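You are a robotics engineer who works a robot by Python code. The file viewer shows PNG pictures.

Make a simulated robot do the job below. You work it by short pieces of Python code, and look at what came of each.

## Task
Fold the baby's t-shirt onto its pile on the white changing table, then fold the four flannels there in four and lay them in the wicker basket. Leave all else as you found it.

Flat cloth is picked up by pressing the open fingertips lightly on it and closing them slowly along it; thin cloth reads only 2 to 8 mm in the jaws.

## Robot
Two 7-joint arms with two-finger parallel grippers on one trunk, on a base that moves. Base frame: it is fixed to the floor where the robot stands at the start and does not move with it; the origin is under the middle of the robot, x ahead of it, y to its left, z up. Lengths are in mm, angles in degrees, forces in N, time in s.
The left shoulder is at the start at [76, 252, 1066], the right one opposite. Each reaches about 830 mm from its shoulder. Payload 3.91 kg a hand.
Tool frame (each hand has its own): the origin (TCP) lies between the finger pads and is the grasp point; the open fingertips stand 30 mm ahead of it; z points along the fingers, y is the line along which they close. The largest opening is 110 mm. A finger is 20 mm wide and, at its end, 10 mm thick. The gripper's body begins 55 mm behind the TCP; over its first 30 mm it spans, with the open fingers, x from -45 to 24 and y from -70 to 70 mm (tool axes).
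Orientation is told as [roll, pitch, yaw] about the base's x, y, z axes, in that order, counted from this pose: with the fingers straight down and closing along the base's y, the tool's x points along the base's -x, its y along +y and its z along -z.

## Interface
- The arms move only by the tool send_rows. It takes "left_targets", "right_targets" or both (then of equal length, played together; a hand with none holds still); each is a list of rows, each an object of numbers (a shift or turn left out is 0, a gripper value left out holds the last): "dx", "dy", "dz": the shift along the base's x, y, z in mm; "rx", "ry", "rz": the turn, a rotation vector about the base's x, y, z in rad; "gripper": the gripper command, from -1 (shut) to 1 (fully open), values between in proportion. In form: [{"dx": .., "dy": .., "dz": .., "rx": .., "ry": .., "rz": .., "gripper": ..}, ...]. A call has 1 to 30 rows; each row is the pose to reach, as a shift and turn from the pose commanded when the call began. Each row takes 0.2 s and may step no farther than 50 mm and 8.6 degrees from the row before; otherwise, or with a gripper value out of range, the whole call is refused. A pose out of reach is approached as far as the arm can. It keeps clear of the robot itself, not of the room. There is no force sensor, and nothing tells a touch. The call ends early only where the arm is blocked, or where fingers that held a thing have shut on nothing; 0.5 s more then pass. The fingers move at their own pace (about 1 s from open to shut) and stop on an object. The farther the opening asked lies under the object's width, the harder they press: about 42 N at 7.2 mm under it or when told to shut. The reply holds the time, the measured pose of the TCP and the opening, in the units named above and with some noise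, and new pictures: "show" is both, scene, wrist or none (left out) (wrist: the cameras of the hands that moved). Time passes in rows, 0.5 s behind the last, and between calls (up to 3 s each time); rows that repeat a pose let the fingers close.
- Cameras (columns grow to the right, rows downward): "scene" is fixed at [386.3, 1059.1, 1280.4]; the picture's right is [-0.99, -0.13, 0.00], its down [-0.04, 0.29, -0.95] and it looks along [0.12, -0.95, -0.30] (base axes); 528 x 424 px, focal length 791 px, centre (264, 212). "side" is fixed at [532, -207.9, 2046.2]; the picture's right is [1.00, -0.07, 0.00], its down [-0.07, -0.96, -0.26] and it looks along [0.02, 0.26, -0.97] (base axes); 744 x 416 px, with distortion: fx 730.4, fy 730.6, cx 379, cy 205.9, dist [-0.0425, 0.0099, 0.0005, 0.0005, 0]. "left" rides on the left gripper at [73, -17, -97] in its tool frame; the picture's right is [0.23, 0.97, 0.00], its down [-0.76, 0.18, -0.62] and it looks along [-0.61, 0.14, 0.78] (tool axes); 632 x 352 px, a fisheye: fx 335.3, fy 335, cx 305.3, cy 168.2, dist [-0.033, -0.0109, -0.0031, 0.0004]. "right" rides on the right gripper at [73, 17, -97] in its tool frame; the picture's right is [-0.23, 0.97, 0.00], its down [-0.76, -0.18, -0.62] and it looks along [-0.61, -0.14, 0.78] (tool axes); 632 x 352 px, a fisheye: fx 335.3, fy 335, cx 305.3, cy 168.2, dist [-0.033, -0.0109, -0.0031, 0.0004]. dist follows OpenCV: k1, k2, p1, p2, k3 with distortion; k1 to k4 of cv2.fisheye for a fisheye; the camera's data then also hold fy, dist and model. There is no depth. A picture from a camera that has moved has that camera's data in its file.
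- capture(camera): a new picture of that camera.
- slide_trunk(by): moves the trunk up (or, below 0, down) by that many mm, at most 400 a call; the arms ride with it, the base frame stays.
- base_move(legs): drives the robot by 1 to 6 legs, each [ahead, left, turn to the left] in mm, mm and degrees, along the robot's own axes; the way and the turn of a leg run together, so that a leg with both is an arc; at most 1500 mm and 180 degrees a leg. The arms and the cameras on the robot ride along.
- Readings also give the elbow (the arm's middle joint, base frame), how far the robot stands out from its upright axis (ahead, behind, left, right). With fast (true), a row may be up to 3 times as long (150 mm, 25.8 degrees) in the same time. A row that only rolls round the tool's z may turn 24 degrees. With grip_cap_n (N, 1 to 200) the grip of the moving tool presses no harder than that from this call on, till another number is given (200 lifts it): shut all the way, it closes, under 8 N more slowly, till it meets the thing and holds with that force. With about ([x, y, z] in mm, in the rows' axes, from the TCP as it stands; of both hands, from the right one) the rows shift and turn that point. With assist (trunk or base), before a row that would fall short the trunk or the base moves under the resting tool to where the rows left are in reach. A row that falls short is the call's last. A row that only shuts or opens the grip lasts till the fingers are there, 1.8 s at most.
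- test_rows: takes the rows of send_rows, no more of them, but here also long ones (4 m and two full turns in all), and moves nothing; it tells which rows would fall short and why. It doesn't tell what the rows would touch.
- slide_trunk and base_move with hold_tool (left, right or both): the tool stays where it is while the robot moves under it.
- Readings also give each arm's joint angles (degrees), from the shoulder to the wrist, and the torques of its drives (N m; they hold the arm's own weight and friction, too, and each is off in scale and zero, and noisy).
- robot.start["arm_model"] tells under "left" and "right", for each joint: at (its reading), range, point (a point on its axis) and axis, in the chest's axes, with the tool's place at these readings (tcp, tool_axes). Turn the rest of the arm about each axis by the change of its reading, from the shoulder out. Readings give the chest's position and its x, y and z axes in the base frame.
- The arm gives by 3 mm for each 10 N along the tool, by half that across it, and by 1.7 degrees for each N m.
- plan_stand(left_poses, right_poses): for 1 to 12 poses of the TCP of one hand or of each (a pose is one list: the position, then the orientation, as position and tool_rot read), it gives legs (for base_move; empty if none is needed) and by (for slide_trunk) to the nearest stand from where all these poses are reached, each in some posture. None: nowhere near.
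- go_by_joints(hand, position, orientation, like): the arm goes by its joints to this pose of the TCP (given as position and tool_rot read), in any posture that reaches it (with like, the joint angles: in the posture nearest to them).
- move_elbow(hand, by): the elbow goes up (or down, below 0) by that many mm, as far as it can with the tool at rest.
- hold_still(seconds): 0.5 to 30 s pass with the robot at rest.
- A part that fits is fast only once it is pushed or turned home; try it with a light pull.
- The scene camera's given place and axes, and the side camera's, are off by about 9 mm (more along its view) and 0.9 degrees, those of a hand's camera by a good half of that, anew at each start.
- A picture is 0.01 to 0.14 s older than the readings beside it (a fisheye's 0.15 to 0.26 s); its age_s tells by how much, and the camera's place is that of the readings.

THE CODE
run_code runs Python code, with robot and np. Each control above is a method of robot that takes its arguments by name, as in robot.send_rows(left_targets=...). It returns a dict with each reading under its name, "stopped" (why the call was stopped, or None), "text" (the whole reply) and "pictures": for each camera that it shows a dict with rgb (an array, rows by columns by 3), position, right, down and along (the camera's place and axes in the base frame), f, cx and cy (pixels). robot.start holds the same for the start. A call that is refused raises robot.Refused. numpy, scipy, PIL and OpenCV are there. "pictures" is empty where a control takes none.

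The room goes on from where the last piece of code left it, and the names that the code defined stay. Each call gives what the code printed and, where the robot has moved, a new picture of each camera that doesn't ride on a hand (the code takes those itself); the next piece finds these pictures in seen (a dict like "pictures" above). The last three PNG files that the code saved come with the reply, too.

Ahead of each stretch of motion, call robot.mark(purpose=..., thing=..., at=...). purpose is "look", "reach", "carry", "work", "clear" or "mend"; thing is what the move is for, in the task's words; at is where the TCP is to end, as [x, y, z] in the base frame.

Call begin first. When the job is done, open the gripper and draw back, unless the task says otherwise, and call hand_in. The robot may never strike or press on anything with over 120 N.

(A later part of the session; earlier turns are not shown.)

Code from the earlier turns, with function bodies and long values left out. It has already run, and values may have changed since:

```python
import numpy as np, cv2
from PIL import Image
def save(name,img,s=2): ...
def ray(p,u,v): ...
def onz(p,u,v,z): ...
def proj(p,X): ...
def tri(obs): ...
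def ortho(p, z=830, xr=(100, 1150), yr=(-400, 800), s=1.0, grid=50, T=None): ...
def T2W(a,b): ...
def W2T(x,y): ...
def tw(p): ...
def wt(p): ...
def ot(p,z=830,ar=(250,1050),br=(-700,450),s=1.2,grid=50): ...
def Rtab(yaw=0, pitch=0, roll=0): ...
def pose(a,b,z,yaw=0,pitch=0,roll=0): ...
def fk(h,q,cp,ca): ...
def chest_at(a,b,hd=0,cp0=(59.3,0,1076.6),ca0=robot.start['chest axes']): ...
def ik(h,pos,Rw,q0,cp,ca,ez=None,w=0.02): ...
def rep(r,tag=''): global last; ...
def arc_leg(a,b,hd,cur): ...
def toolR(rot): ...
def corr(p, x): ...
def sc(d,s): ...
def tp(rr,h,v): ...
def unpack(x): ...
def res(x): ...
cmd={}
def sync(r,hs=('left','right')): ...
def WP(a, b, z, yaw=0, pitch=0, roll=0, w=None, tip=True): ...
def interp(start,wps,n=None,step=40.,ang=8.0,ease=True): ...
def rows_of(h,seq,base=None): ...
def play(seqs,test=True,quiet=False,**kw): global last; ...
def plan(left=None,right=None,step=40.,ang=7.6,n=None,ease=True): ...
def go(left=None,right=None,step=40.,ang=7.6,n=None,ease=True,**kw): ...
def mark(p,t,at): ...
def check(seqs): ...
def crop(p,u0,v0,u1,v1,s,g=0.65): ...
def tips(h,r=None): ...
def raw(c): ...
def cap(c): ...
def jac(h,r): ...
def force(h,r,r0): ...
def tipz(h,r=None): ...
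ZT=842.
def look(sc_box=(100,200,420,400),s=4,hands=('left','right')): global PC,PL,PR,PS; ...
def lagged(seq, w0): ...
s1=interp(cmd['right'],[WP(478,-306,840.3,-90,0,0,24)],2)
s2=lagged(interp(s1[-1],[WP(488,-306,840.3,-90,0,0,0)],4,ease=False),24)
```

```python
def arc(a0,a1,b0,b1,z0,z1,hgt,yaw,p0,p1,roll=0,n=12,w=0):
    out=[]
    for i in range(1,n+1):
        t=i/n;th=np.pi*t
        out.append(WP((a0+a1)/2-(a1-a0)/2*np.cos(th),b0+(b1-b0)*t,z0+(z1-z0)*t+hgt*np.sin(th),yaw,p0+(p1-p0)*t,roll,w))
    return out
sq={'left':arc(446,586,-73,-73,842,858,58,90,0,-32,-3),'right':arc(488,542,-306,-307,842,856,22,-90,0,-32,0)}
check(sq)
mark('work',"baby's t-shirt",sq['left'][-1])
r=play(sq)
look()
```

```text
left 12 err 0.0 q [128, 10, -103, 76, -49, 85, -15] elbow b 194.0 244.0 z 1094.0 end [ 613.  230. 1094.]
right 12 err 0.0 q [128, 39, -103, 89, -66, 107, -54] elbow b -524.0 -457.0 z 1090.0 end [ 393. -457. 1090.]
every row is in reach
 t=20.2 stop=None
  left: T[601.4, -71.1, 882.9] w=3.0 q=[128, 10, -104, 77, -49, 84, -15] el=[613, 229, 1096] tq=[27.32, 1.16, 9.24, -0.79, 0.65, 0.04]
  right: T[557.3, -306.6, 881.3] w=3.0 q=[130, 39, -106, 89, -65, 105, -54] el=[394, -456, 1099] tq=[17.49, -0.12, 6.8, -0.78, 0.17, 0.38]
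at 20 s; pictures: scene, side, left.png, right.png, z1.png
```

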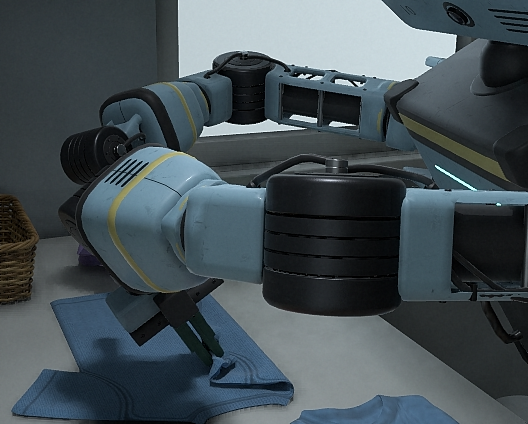

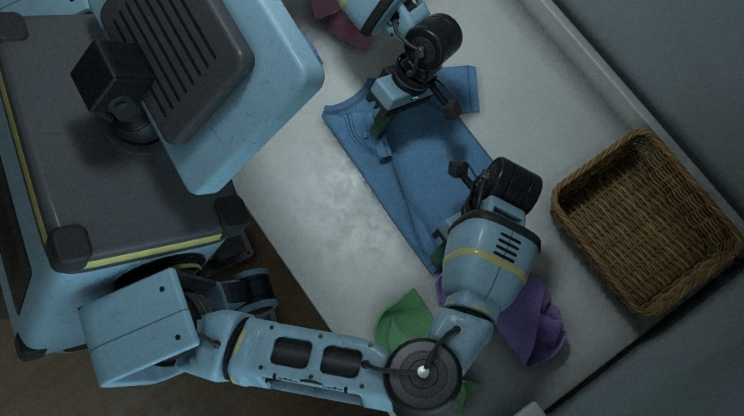

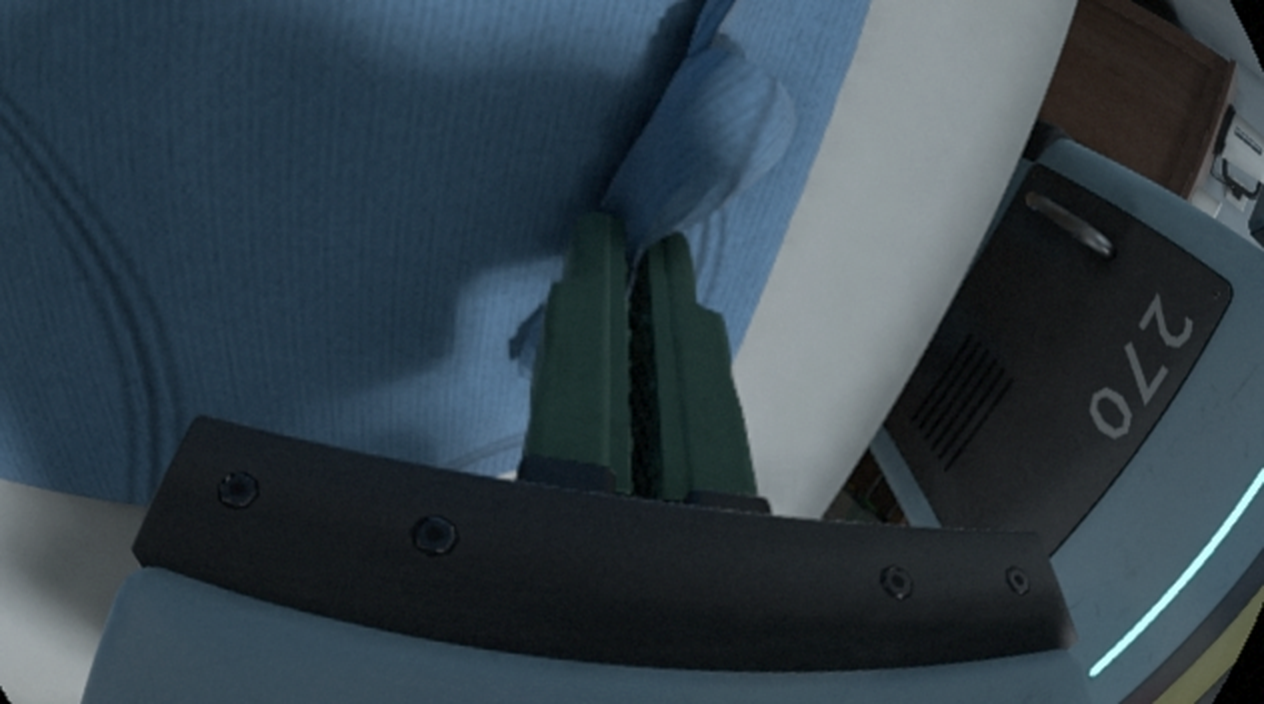

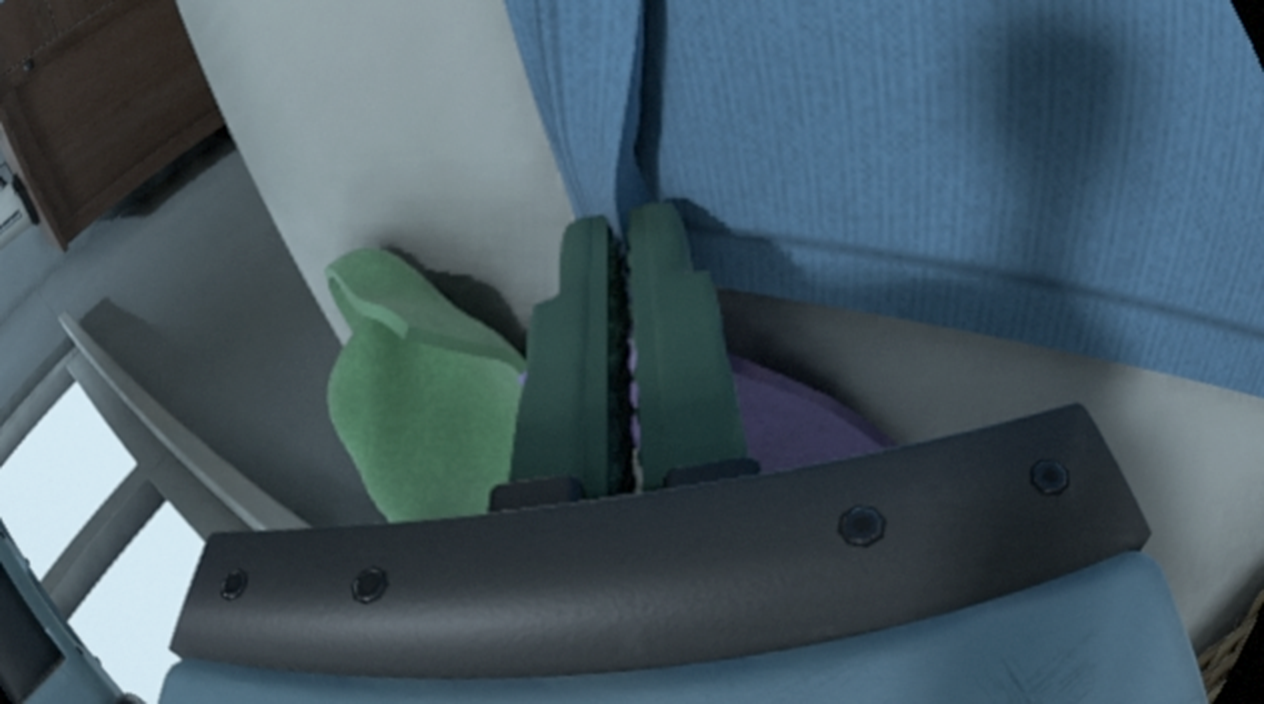

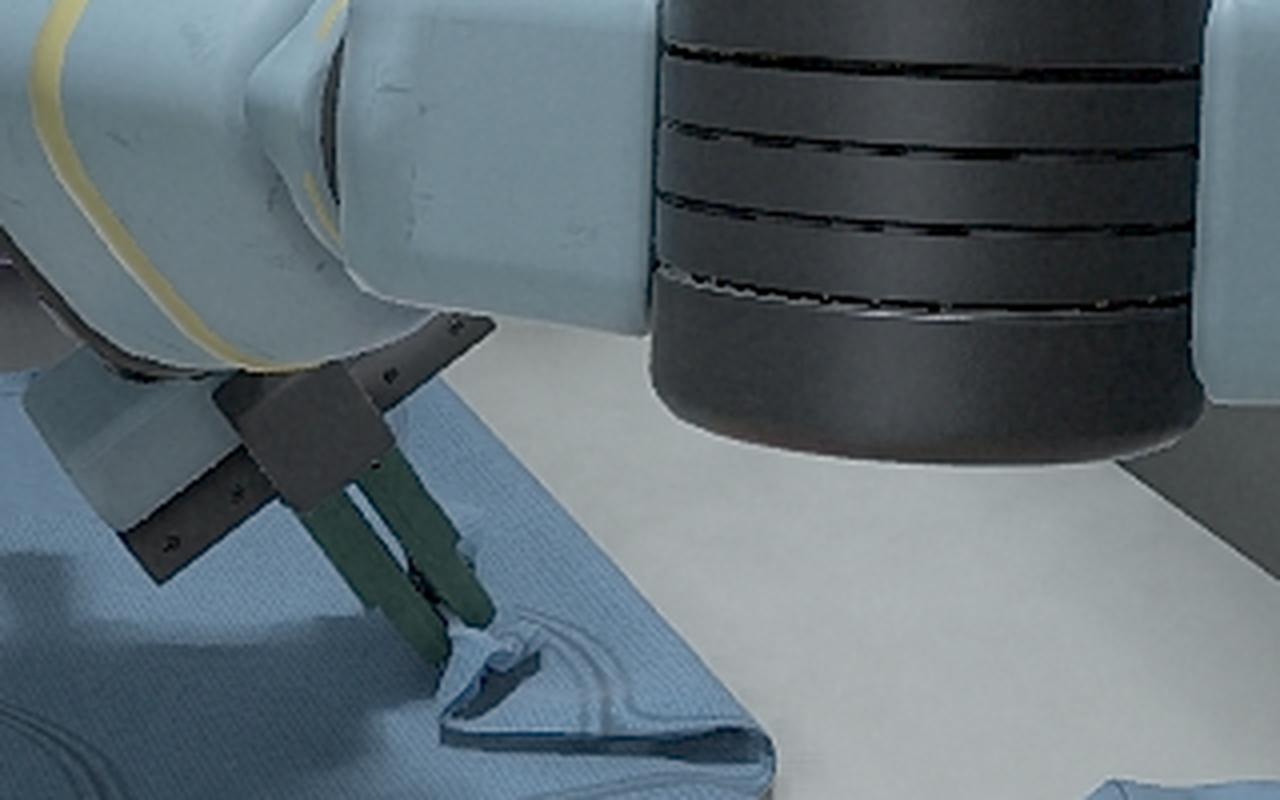

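```python
Image.fromarray(ot(PS,z=ZT,ar=(330,900),br=(-400,150),s=2)).save('o1.png')
mark('clear',"baby's t-shirt",WP(700,-73,900,90))
sq=plan([WP(590,-73,863,90,-30,-3,22),WP(625,-73,858,90,-12,-3,24),WP(665,-73,862,90,0,-5,24),WP(730,-75,900,90,0,-8,26)],
        [WP(546,-307,861,-90,-30,0,22),WP(572,-307,857,-90,-14,0,24),WP(605,-307,864,-90,0,0,24),WP(670,-307,900,-90,0,0,24)],step=22,ang=6)
r=play(sq)
look(sc_box=(0,230,380,424),s=3.4,hands=())
Image.fromarray(ot(PS,z=ZT,ar=(330,900),br=(-400,150),s=2)).save('o2.png')
```

```text
t=22.5 stop=None
  left: T[730.1, -70.7, 929.3] w=25.8 q=[138, 10, -108, 72, -67, 74, -20] el=[604, 235, 1151] tq=[26.99, 1.26, 9.43, -2.68, -0.01, -0.03]
  right: T[669.8, -306.8, 929.1] w=23.6 q=[134, 38, -100, 85, -80, 88, -57] el=[397, -450, 1122] tq=[19.19, -0.44, 7.57, -0.71, 0.04, 0.07]
at 22 s; pictures: scene, side, o1.png, z1.png, o2.png
```

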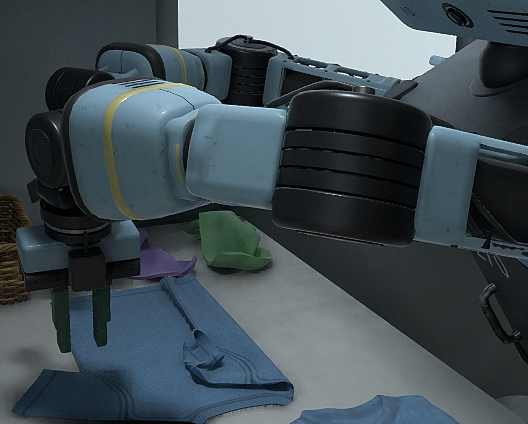

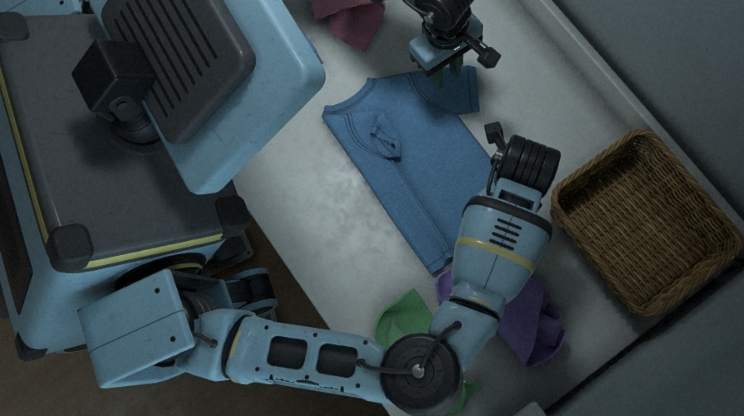

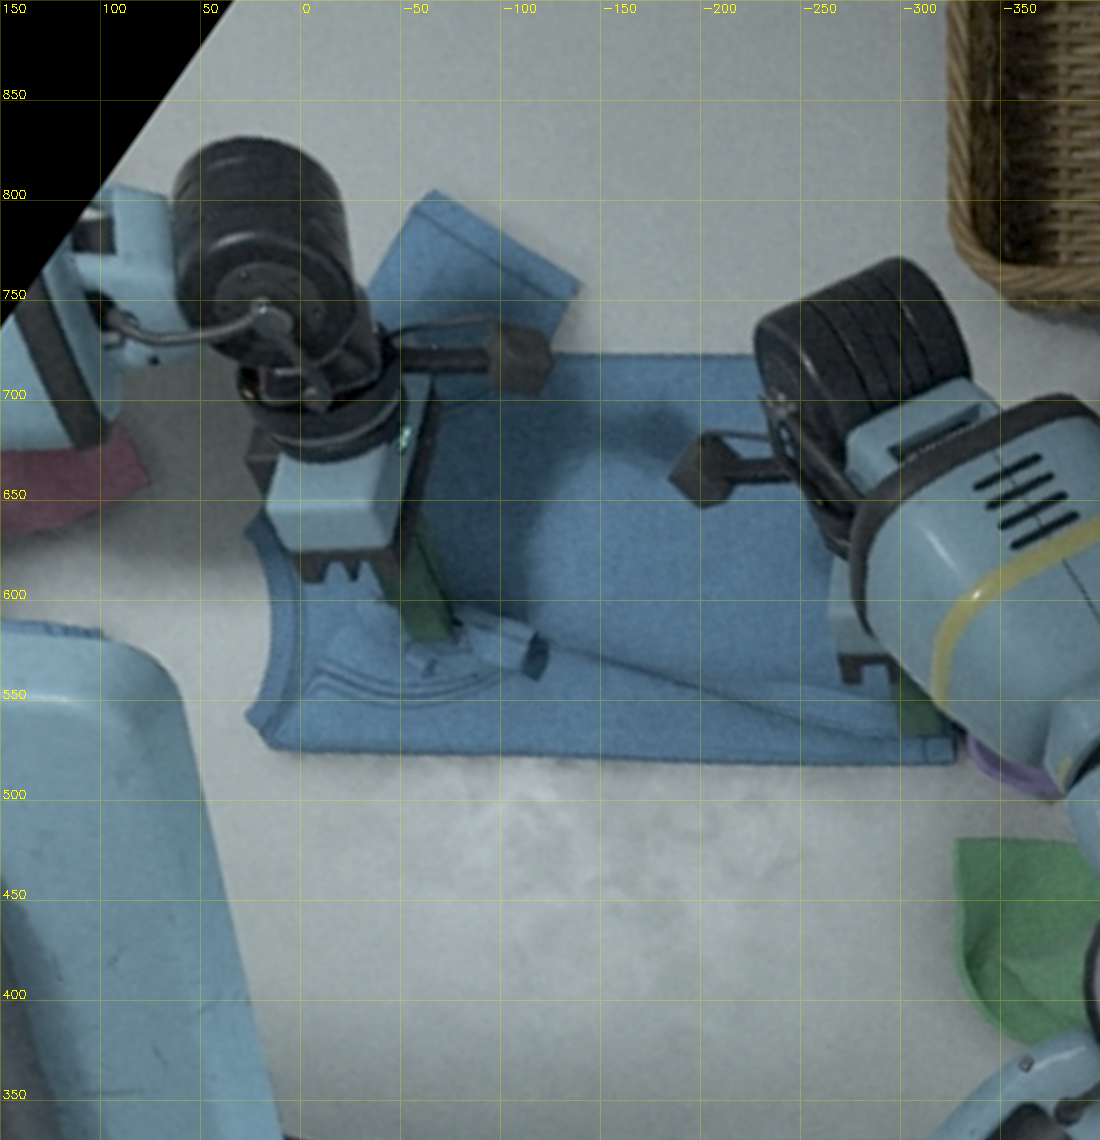

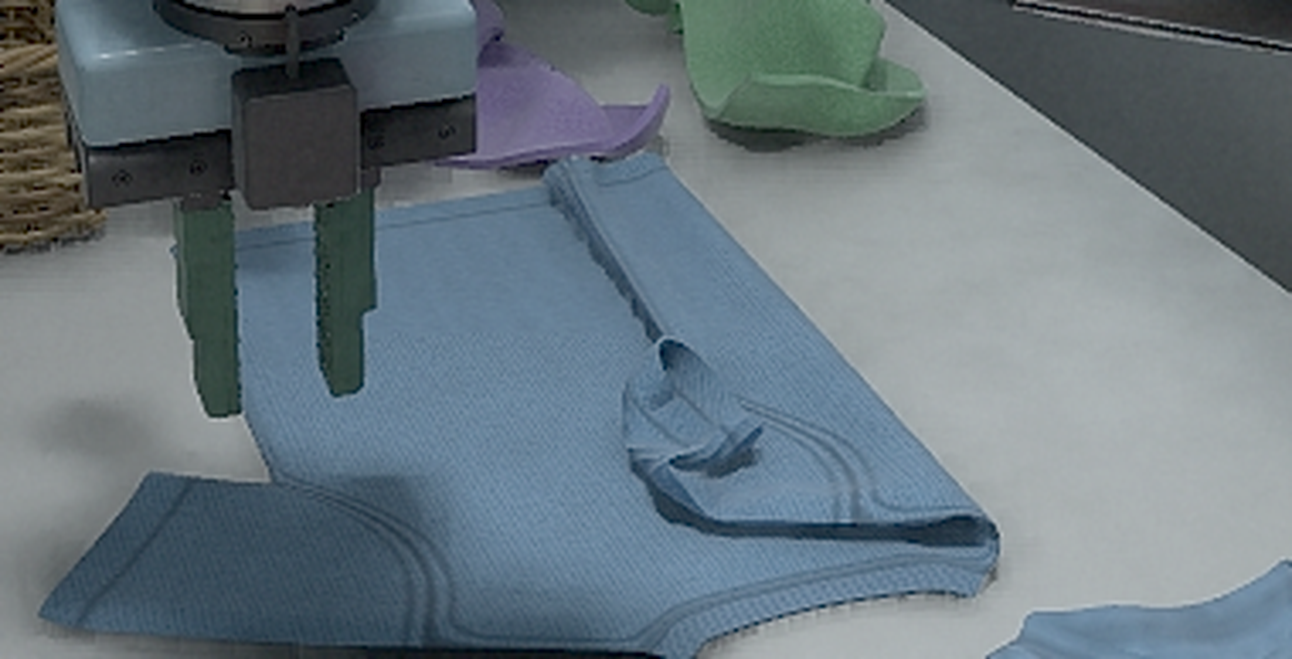

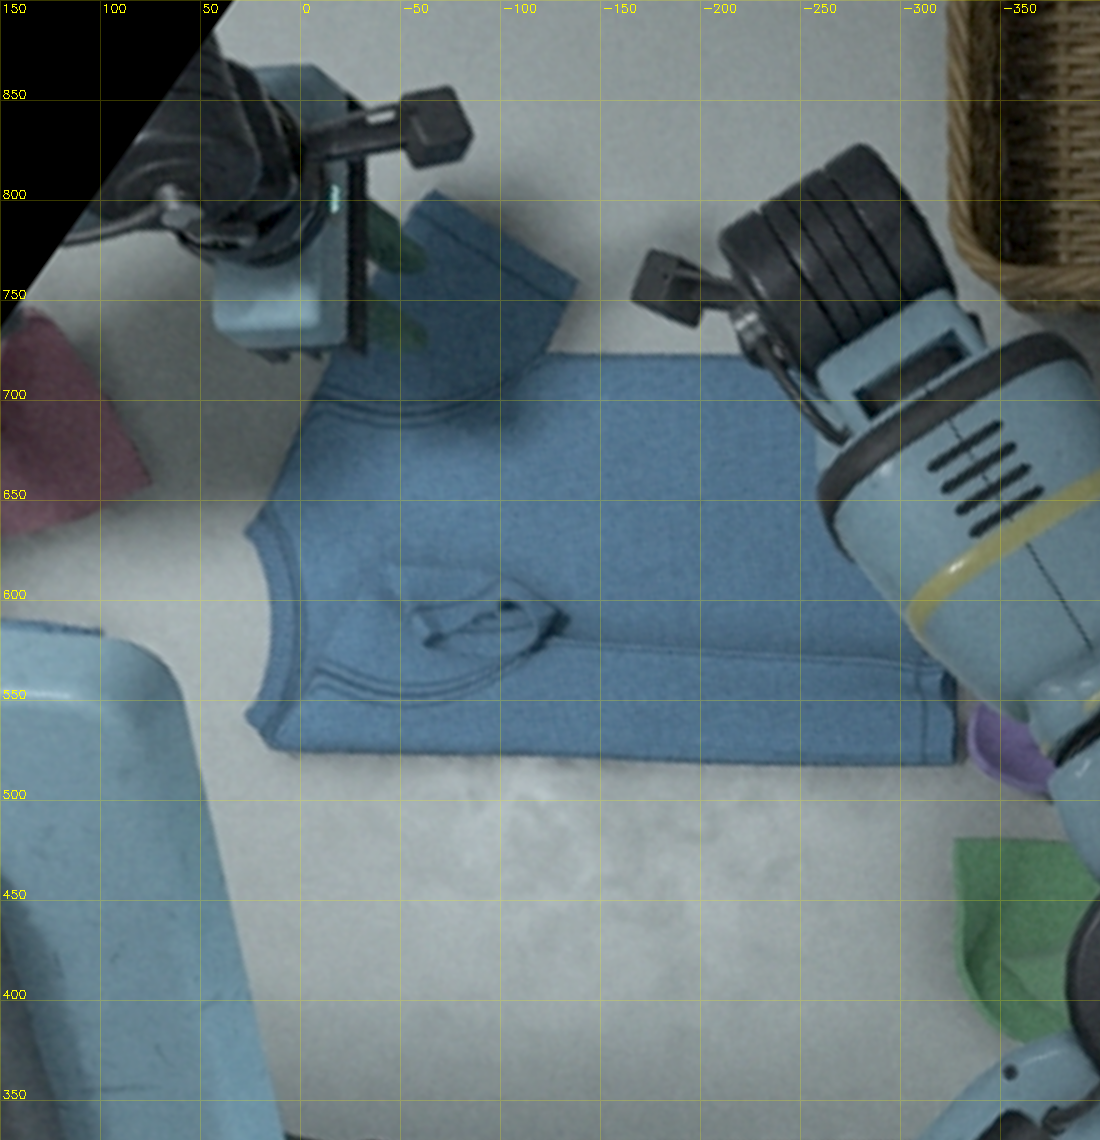

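```python
look(sc_box=(150,300,300,410),s=8)
```

```text
at 22 s; pictures: left.png, right.png, z1.png
```

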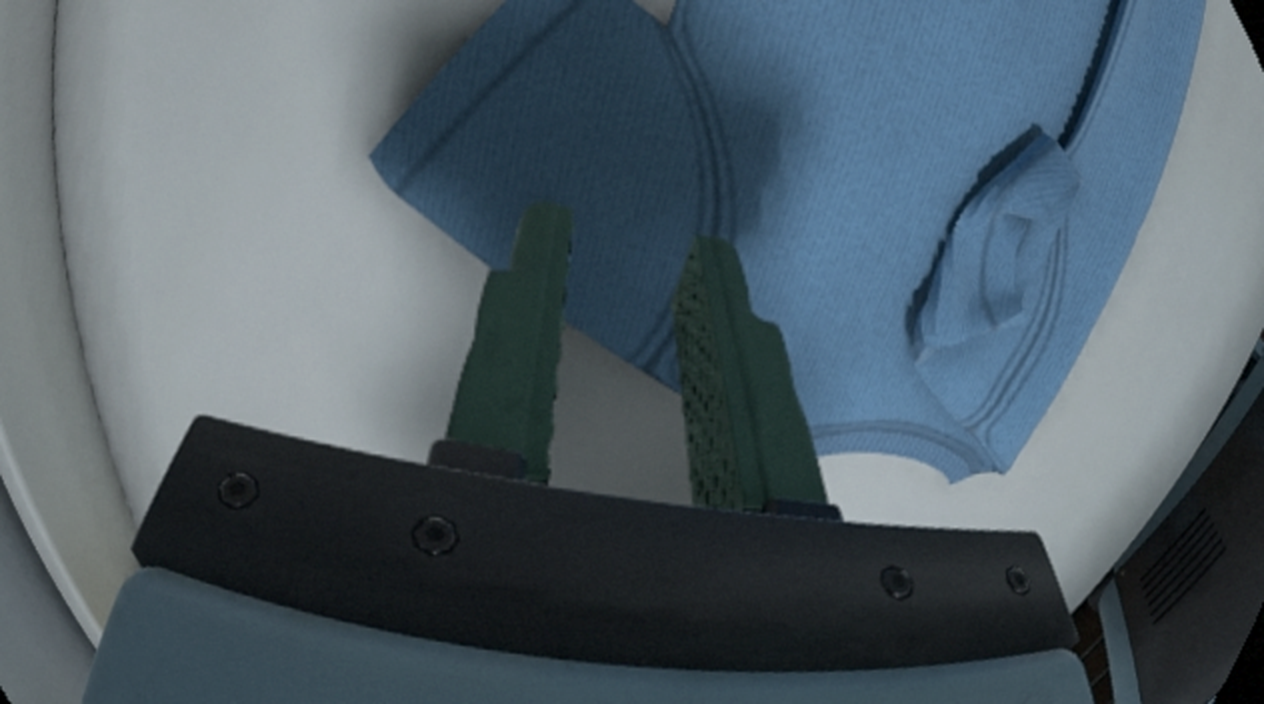

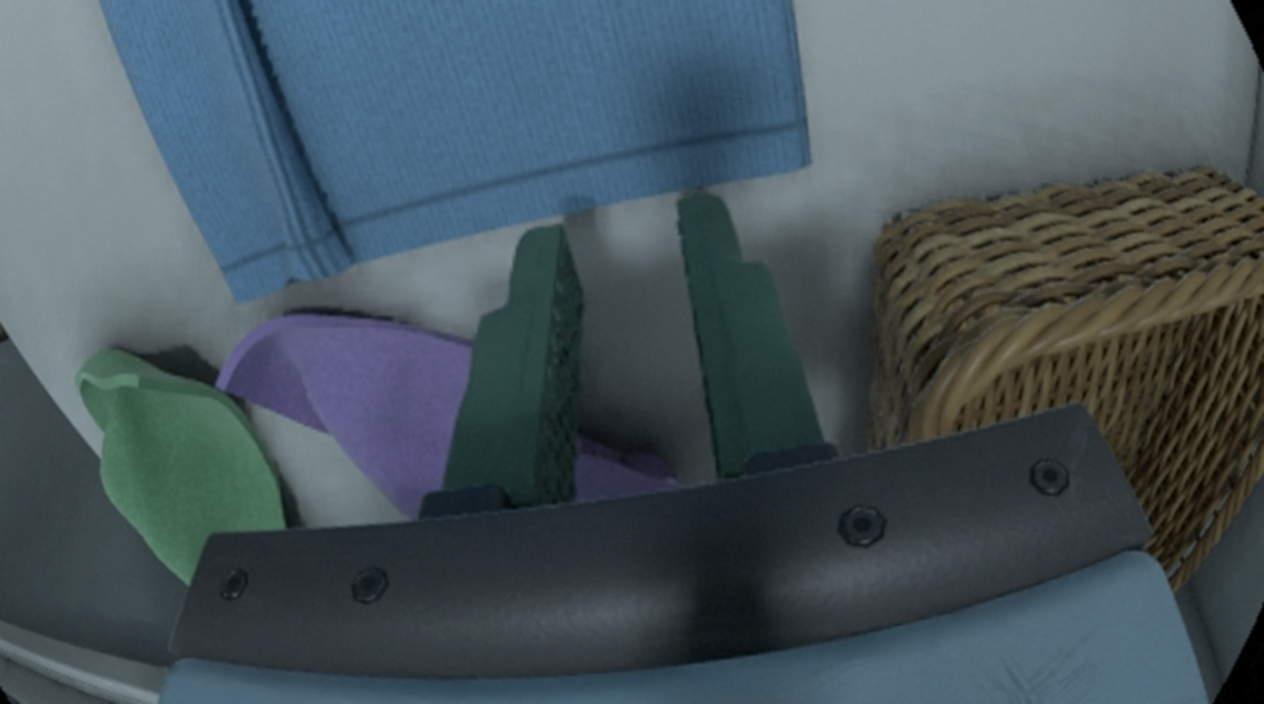

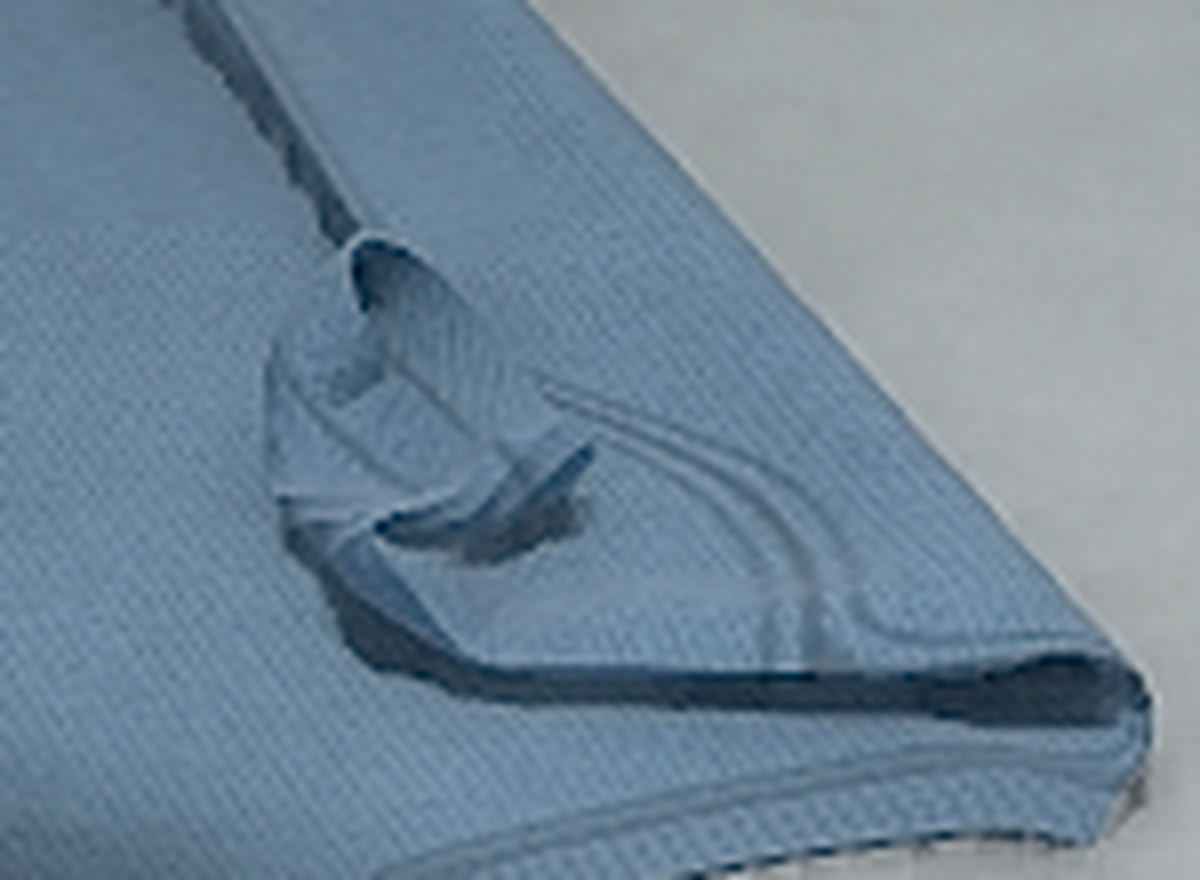

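```python
def T3(*obs):
    X,e=tri(list(obs));print(wt(X).round(1),e);return wt(X)
def zc(u,v,box,s): return ((u+.5)/s-.5+box[0],(v+.5)/s-.5+box[1])
def h2(u,v): return ((u+.5)/2-.5,(v+.5)/2-.5)
bx=(150,300)
T3((PC,*zc(595,437,bx,8)),(PL,*h2(1022,317)))
T3((PC,*zc(278,500,bx,8)),(PL,*h2(918,358)))
T3((PC,*zc(355,245,bx,8)),(PL,*h2(1040,130)))
T3((PC,*zc(1150,700,bx,8)),(PL,*h2(1005,470)))
Image.fromarray(crop(PL,430,40,570,210,7)).save('z1.png')
Image.fromarray(ot(PS,z=853,ar=(510,680),br=(-160,20),s=6,grid=20)).save('o1.png')
```

```text
[574.3 -70.  857.4] [0.9, 0.9]
[625.5 -51.1 869.6] [1.9, 1.9]
[ 591.2 -136.5  855.4] [7.3, 7.3]
[524.7   8.  846.8] [0.0, 0.0]
at 22 s; pictures: z1.png, o1.png
```

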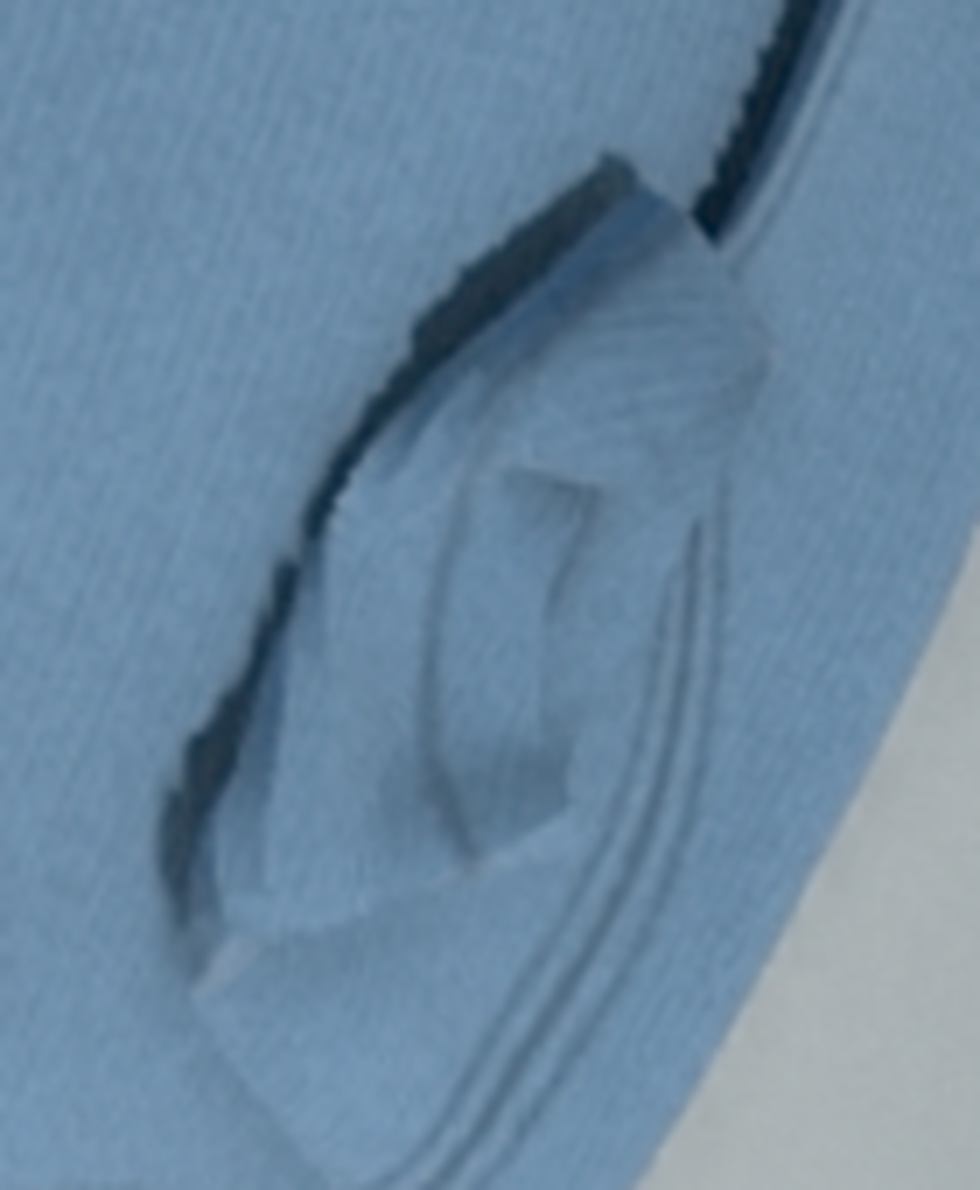

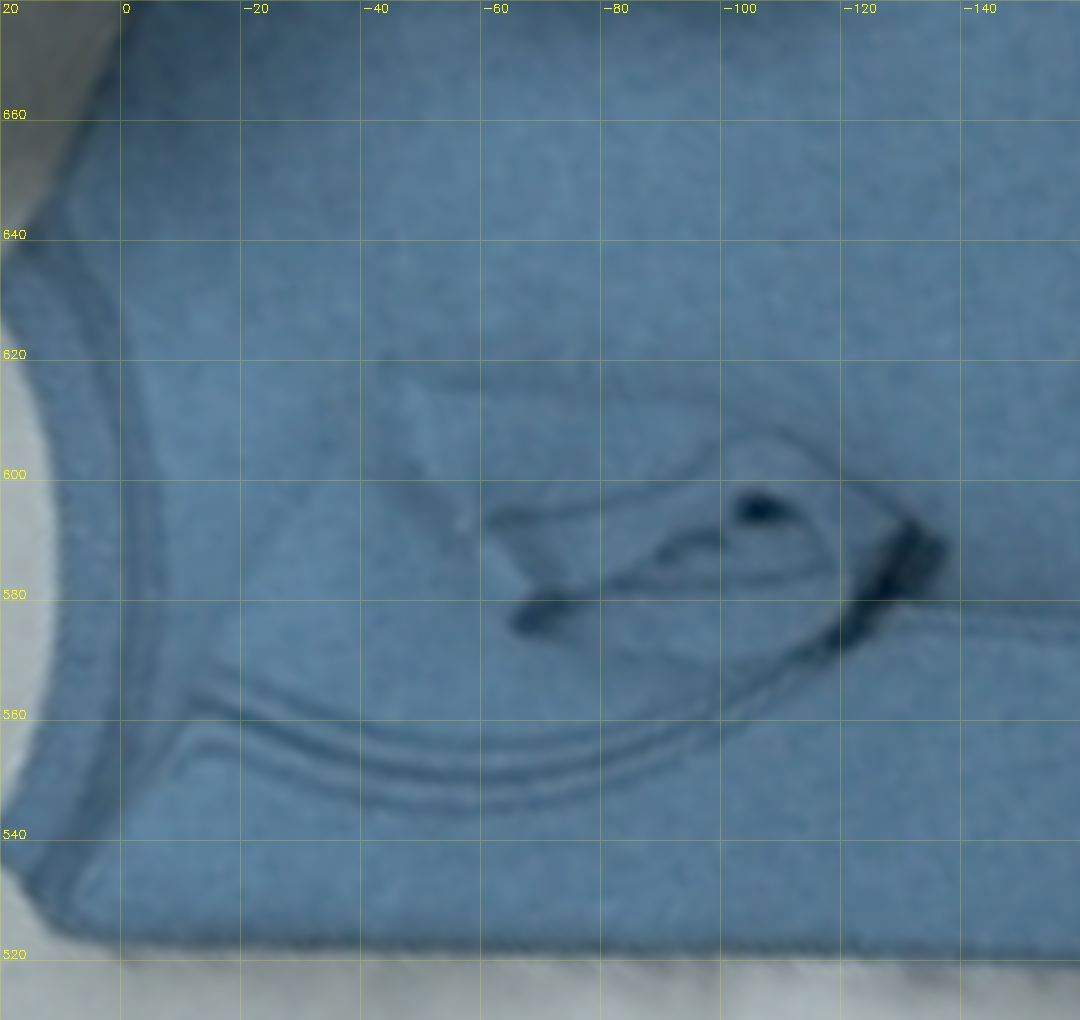

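```python
mark('mend',"baby's t-shirt",WP(578,-74,849,90))
s1=plan([WP(620,-75,893,90,0,-4,28),WP(578,-75,875,90,0,-3,28),WP(574,-75,849,90,0,-3,28)],step=32)['left']
s2=lagged(interp(s1[-1],[WP(580,-75,849,90,0,-3,0)],3,ease=False),28)
r=play({'left':s1+s2})
look(sc_box=(150,300,300,410),s=8,hands=('left',))
```

```text
t=29.5 stop=None
  left: T[580.3, -73.5, 879.3] w=2.3 q=[142, 9, -111, 101, -74, 66, 9] el=[597, 229, 1169] tq=[22.31, 2.17, 7.89, -1.92, -0.01, 0.04]
  right: T[669.7, -306.6, 929.5] w=23.6 q=[135, 38, -100, 85, -80, 88, -57] el=[396, -450, 1122] tq=[17.96, -1.03, 7.17, -1.28, -0.01, -0.01]
at 30 s; pictures: scene, side, left.png, z1.png
```

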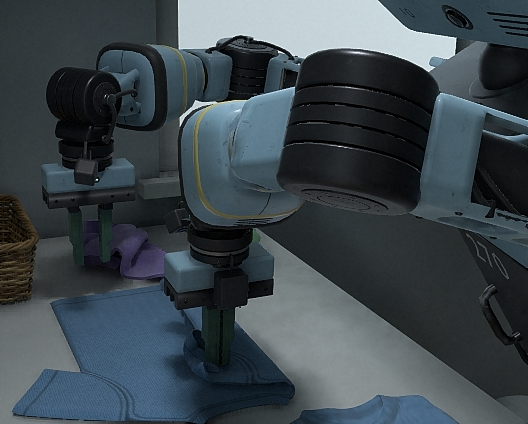

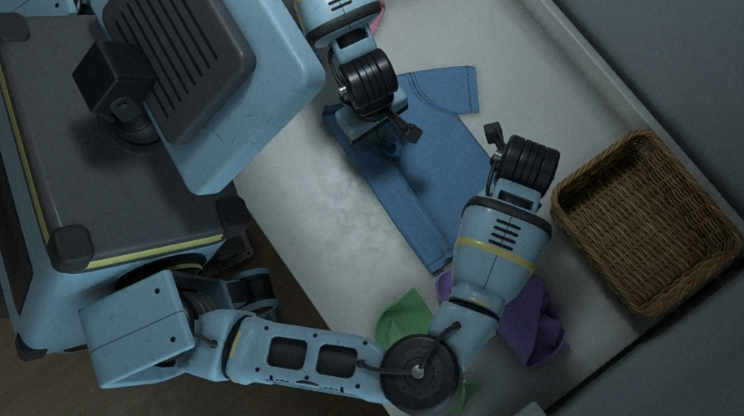

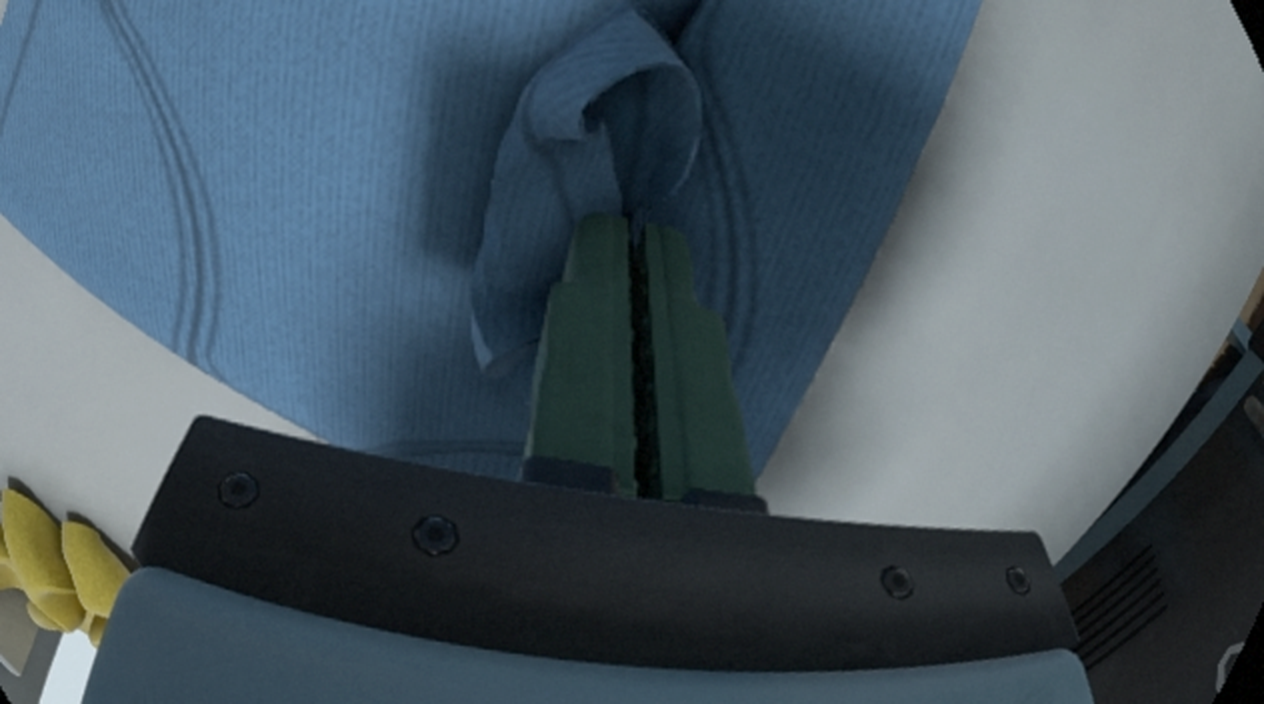

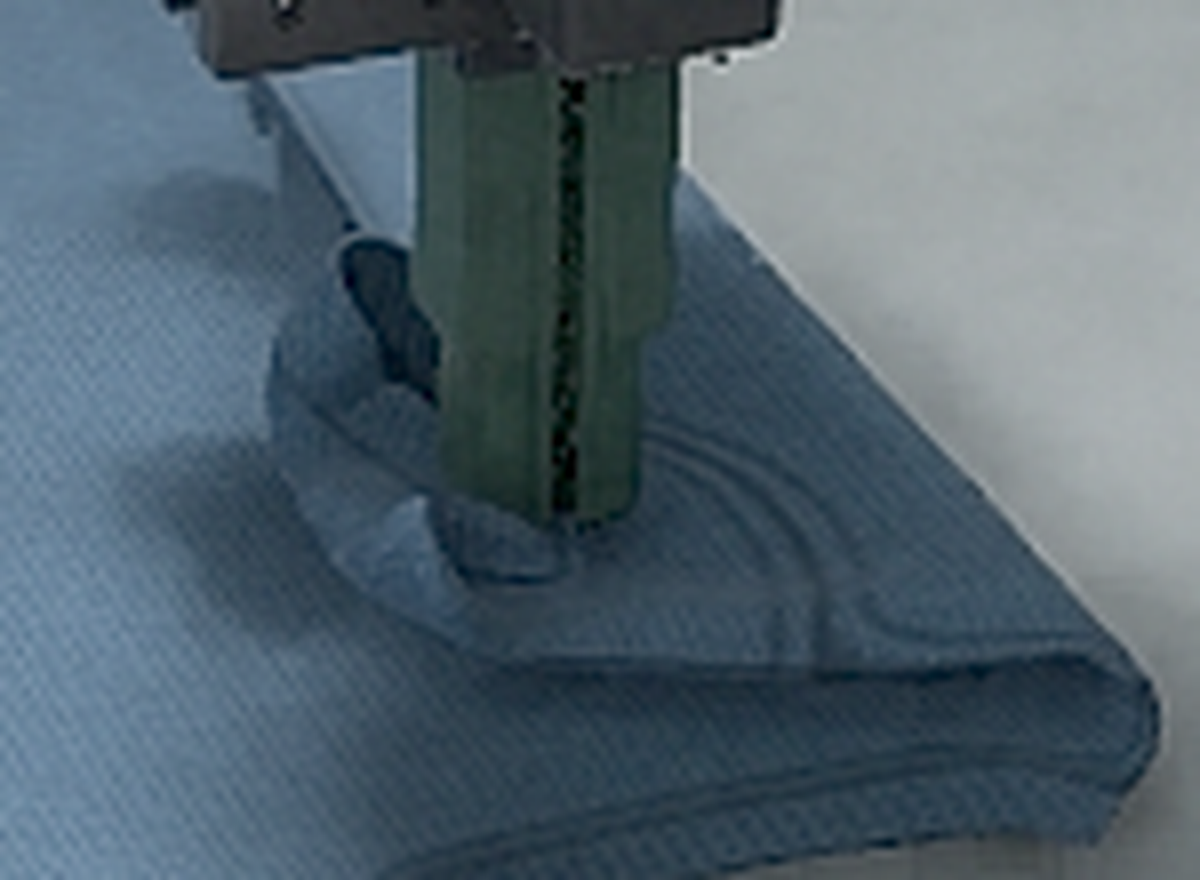

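```python
mark('mend',"baby's t-shirt",WP(655,-72,852,90))
r=play({'left':arc(580,654,-75,-70,849,853,26,90,0,-15,-3,n=7)})
look(sc_box=(100,300,300,424),s=6,hands=('left',))
```

```text
t=31.4 stop=None
  left: T[661.3, -68.1, 883.0] w=2.3 q=[132, 9, -107, 75, -60, 79, -16] el=[610, 229, 1121] tq=[25.5, 1.45, 8.28, -2.12, 0.22, -0.05]
  right: T[669.7, -306.6, 930.4] w=23.6 q=[134, 38, -100, 85, -80, 88, -57] el=[395, -450, 1123] tq=[17.51, -1.55, 6.46, -1.46, -0.09, -0.11]
at 31 s; pictures: scene, side, left.png, z1.png
```

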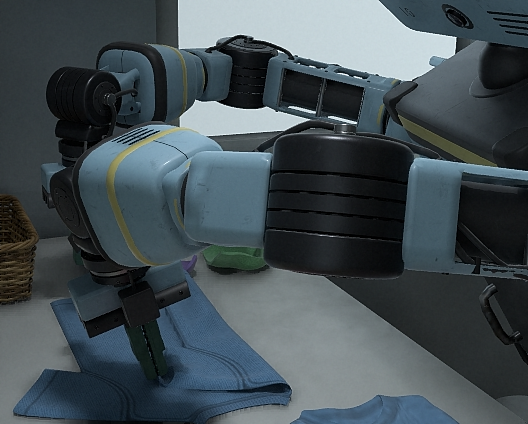

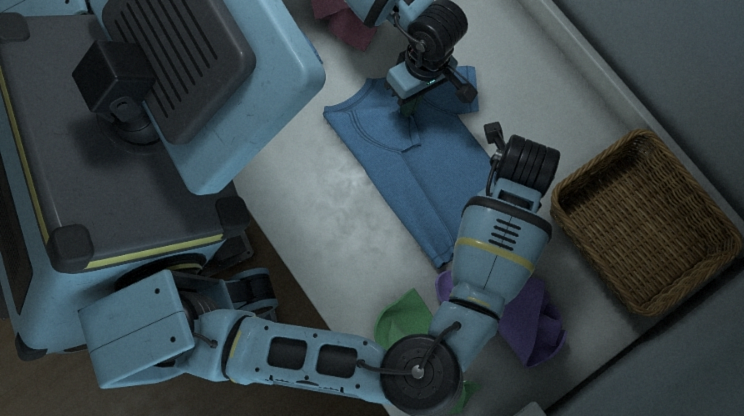

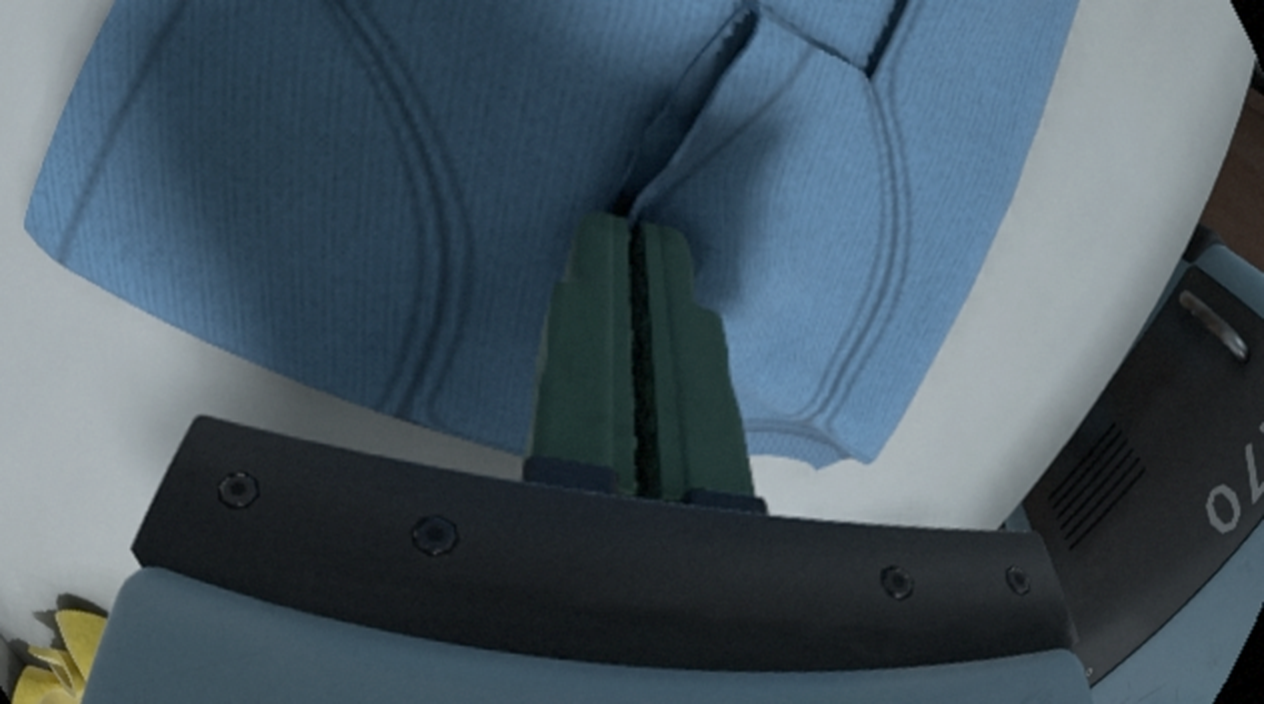

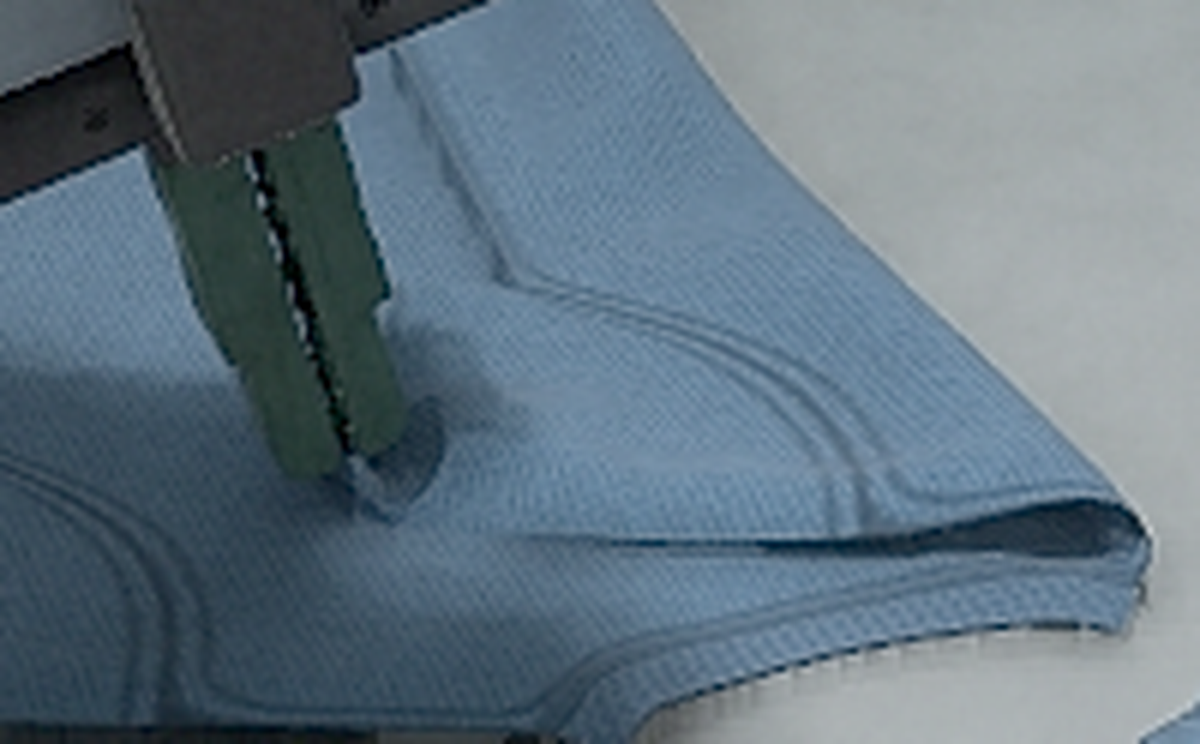

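```python
mark('reach',"baby's t-shirt",WP(780,-72,856,90,0,-8))
lw=[WP(657,-70,858,90,-14,-3,22),WP(690,-70,866,90,-6,-5,24),WP(750,-72,875,90,0,-8,24),WP(780,-72,858,90,0,-8,24)]
rw=[WP(690,-305,885,-90,0,-7,24),WP(702,-306,858,-90,0,-10,24)]
sq=plan(lw,rw,step=24);check(sq)
r=play(sq)
look(sc_box=None)
Image.fromarray(np.hstack([ot(PL,z=ZT,ar=(640,840),br=(-160,0),s=4,grid=20),ot(PR,z=ZT,ar=(640,840),br=(-380,-220),s=4,grid=20)])).save('o1.png')
```

```text
left 6 err 0.0 q [131, 6, -108, 57, -69, 74, -30] elbow b 212.0 235.0 z 1114.0 end [ 608.  212. 1114.]
right 6 err 0.0 q [132, 29, -105, 78, -88, 87, -56] elbow b -441.0 -412.0 z 1113.0 end [ 432. -412. 1113.]
every row is in reach
 t=33.1 stop=None
  left: T[779.9, -67.7, 887.9] w=23.6 q=[132, 6, -108, 57, -68, 74, -30] el=[608, 211, 1115] tq=[29.06, 1.27, 6.91, -1.95, -0.12, -0.11]
  right: T[701.5, -300.9, 887.5] w=23.6 q=[131, 29, -105, 78, -88, 88, -56] el=[431, -413, 1112] tq=[19.71, -0.12, 6.78, -1.16, -0.19, 0.06]
at 33 s; pictures: scene, side, left.png, right.png, o1.png
```

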